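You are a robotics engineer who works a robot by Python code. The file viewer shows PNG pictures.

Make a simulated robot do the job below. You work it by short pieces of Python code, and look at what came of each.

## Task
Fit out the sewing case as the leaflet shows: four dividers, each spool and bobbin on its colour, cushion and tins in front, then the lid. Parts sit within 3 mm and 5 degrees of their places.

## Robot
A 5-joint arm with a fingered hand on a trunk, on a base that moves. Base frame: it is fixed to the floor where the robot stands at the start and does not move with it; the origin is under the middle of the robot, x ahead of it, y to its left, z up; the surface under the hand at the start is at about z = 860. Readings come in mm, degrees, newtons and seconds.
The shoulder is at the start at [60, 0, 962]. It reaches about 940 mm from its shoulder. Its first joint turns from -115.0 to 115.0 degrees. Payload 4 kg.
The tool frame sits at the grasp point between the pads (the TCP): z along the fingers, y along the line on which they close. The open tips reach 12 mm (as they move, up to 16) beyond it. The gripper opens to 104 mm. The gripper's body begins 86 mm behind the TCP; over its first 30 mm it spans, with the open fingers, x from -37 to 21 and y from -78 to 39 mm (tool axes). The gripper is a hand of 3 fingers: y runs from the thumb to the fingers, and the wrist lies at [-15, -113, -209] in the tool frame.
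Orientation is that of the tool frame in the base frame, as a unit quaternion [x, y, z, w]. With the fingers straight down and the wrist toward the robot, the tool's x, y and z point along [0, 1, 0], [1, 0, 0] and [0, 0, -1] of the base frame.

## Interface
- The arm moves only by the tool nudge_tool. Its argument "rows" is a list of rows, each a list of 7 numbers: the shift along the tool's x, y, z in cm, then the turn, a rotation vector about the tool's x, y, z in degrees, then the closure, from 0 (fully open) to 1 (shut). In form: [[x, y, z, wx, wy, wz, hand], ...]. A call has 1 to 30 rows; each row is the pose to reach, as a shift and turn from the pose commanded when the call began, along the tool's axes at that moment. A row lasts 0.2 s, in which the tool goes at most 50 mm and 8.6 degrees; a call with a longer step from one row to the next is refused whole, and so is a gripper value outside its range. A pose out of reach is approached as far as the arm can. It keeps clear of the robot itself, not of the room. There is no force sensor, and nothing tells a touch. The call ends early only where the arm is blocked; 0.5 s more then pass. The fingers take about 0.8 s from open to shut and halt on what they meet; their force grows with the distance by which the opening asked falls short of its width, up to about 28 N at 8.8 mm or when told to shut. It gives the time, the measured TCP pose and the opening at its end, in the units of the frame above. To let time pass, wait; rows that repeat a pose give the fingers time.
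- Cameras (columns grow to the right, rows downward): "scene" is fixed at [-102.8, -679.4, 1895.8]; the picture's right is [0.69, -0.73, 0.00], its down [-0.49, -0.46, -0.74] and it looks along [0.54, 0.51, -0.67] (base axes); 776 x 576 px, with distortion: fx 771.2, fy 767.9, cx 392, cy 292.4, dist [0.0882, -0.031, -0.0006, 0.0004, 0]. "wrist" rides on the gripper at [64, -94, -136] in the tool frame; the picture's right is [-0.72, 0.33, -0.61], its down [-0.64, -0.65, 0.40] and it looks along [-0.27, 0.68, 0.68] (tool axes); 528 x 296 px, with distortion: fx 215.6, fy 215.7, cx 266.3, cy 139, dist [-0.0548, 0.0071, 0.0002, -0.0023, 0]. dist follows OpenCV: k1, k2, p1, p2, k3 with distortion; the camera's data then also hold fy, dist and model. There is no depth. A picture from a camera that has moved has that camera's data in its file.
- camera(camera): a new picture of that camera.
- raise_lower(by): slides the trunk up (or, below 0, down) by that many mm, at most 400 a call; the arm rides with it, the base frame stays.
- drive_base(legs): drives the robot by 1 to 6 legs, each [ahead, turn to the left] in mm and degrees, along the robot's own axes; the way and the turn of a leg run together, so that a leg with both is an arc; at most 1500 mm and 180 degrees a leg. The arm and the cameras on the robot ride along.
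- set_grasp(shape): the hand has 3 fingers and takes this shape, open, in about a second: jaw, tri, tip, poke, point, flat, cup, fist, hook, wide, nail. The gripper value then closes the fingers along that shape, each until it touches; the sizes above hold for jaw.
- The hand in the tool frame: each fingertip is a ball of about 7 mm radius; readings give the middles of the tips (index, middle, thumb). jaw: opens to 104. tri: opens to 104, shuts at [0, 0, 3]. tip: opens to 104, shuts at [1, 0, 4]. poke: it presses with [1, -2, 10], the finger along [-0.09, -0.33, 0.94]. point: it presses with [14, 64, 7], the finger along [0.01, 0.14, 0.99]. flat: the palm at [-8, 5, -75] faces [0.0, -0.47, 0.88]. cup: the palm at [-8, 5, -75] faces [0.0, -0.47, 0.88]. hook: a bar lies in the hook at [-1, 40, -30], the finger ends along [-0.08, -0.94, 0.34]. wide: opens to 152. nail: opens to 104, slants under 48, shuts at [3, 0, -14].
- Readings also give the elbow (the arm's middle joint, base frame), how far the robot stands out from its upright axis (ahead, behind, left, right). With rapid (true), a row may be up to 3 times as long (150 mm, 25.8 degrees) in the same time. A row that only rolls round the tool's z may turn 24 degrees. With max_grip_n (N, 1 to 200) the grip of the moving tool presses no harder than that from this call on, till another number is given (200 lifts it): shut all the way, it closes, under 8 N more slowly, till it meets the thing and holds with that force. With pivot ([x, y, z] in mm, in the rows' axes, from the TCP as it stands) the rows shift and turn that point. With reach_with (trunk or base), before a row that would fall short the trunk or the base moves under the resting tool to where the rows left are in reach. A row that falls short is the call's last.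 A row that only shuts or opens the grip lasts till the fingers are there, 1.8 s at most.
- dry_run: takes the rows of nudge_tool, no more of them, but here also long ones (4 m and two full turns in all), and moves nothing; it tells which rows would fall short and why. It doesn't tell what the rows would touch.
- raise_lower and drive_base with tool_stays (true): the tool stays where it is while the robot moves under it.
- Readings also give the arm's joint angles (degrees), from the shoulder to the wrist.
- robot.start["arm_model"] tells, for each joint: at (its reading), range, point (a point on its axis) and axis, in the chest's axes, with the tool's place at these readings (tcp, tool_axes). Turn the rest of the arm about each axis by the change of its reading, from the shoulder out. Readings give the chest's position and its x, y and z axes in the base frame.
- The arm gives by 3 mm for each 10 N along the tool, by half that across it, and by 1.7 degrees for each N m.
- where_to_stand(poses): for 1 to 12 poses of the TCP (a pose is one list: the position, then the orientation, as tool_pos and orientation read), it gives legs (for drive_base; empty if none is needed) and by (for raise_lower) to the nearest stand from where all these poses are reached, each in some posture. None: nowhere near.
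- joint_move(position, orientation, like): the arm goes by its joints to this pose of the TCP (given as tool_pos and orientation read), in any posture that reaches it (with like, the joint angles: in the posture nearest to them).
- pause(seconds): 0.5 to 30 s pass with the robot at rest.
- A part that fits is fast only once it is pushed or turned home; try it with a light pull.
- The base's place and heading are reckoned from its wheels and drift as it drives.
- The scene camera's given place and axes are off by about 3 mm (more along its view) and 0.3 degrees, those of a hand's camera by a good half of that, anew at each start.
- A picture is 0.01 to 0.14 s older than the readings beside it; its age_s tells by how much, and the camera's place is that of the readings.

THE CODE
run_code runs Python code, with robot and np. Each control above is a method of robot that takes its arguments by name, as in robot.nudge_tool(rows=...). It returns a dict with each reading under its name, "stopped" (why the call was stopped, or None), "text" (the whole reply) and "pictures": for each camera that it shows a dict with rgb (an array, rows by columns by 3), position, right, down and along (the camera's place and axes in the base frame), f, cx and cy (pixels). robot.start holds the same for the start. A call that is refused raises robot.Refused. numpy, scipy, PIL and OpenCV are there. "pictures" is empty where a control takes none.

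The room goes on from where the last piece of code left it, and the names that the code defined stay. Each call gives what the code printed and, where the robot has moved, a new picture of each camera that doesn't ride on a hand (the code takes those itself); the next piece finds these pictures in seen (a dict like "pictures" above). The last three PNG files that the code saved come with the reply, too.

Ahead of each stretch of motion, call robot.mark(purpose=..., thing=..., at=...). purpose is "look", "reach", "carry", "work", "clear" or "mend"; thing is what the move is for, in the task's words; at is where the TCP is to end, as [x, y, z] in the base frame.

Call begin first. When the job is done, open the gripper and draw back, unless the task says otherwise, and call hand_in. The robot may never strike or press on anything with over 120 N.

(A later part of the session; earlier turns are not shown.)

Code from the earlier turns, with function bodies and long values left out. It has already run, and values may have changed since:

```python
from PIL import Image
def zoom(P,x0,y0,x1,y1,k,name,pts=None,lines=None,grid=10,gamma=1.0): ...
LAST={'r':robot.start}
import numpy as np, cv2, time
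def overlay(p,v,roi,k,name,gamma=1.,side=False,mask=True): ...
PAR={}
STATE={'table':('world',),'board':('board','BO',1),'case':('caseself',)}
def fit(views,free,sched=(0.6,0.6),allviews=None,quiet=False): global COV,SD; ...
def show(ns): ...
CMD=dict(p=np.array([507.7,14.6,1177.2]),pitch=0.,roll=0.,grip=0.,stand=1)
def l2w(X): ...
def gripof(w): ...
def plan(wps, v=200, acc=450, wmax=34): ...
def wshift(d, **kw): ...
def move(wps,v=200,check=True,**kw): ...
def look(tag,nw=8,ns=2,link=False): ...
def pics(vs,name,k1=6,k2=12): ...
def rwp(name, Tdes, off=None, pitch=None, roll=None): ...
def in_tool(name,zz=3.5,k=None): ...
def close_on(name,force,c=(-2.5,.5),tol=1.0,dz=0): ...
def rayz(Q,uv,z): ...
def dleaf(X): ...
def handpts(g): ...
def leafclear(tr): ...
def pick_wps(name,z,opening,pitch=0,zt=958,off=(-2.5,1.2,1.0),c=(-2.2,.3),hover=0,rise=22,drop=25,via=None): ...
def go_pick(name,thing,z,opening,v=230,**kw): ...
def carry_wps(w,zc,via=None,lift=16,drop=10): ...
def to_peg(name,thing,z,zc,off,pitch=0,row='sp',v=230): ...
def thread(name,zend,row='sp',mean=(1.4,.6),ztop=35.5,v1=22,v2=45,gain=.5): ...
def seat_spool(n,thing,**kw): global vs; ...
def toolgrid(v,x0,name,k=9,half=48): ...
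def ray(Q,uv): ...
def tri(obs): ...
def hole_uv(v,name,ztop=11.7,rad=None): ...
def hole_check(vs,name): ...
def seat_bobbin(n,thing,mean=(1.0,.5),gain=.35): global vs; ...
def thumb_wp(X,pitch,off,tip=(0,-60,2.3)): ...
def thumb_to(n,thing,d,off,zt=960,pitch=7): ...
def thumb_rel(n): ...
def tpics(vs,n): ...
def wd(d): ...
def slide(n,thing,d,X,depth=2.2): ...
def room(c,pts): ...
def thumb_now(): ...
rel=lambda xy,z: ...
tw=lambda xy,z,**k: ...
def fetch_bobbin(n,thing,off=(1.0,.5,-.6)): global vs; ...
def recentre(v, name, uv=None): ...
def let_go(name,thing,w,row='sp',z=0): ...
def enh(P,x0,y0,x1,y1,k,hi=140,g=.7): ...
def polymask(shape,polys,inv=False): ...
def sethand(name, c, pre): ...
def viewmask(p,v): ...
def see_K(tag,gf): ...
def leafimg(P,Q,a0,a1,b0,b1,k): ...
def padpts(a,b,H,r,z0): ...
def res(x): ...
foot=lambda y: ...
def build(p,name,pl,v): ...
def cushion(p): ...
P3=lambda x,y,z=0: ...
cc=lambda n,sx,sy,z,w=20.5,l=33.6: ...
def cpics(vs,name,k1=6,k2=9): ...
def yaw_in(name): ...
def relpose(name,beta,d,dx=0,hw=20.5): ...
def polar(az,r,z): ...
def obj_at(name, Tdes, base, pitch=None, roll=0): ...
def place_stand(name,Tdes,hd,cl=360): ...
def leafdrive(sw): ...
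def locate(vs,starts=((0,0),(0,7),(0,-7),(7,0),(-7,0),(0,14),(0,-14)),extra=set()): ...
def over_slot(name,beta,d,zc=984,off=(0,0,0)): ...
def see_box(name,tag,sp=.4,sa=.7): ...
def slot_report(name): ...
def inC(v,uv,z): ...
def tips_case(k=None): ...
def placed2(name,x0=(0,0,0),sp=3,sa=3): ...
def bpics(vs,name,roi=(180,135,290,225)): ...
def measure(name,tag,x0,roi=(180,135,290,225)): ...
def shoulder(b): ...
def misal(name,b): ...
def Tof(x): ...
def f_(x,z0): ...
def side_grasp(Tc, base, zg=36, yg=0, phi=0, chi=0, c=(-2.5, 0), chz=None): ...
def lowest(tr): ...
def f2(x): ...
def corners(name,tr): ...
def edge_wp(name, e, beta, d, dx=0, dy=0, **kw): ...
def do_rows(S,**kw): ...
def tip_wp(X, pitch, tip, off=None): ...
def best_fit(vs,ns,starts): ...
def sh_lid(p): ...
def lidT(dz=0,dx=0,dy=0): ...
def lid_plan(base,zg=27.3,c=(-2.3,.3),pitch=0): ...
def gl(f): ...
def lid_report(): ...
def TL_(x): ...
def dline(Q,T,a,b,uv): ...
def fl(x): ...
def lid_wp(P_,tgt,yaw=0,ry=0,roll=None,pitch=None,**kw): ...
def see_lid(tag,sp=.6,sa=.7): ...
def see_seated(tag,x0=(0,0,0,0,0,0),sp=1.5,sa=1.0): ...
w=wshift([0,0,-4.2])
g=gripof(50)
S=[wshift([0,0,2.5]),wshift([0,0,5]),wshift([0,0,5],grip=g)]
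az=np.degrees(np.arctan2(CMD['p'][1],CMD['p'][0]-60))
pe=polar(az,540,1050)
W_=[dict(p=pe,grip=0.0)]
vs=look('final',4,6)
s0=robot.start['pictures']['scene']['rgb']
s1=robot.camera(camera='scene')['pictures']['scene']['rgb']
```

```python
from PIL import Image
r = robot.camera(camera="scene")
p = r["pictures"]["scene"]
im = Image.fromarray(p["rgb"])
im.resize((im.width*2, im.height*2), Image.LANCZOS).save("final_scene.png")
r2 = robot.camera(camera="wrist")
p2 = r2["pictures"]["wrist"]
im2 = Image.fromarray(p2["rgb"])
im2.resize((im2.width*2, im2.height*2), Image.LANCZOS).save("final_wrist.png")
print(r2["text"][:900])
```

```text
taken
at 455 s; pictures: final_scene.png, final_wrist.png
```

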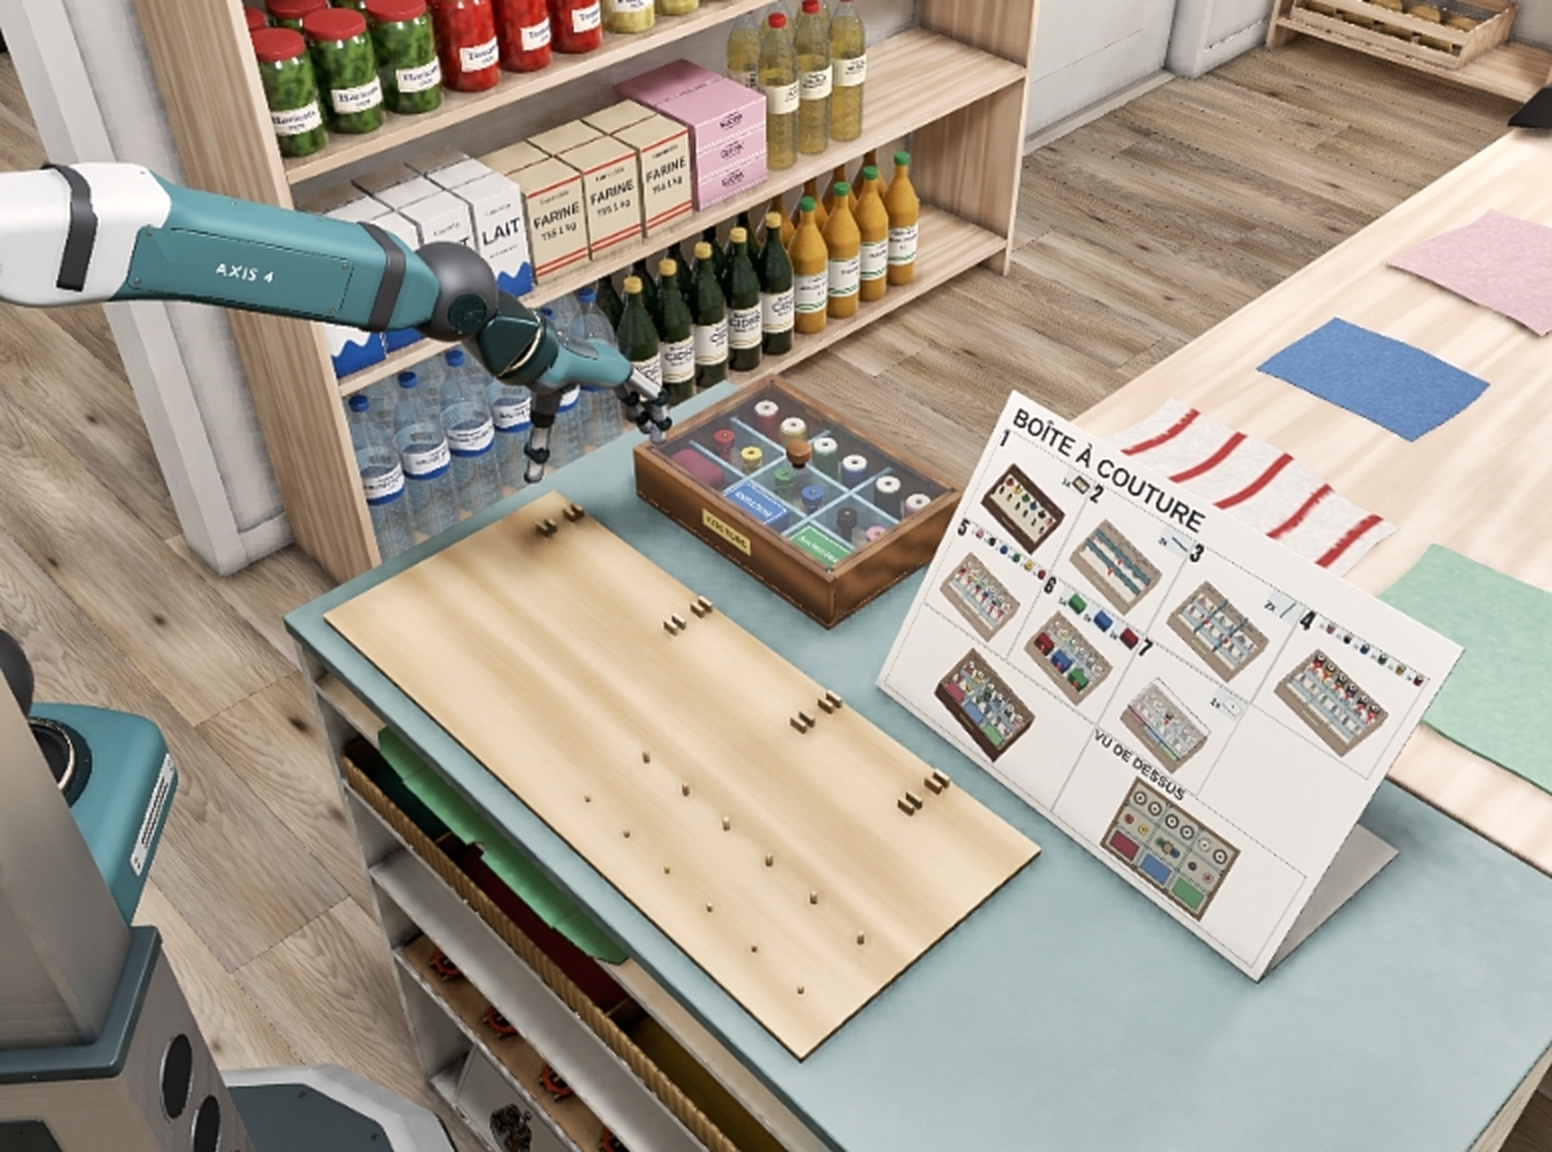

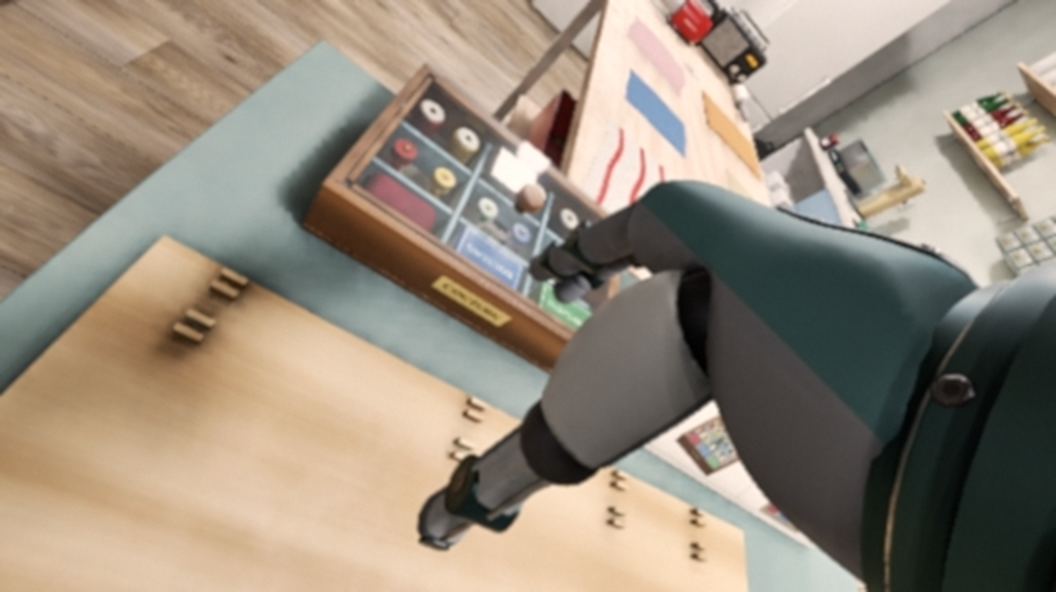

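Request:
hand_in()

```text
Handed in.
```

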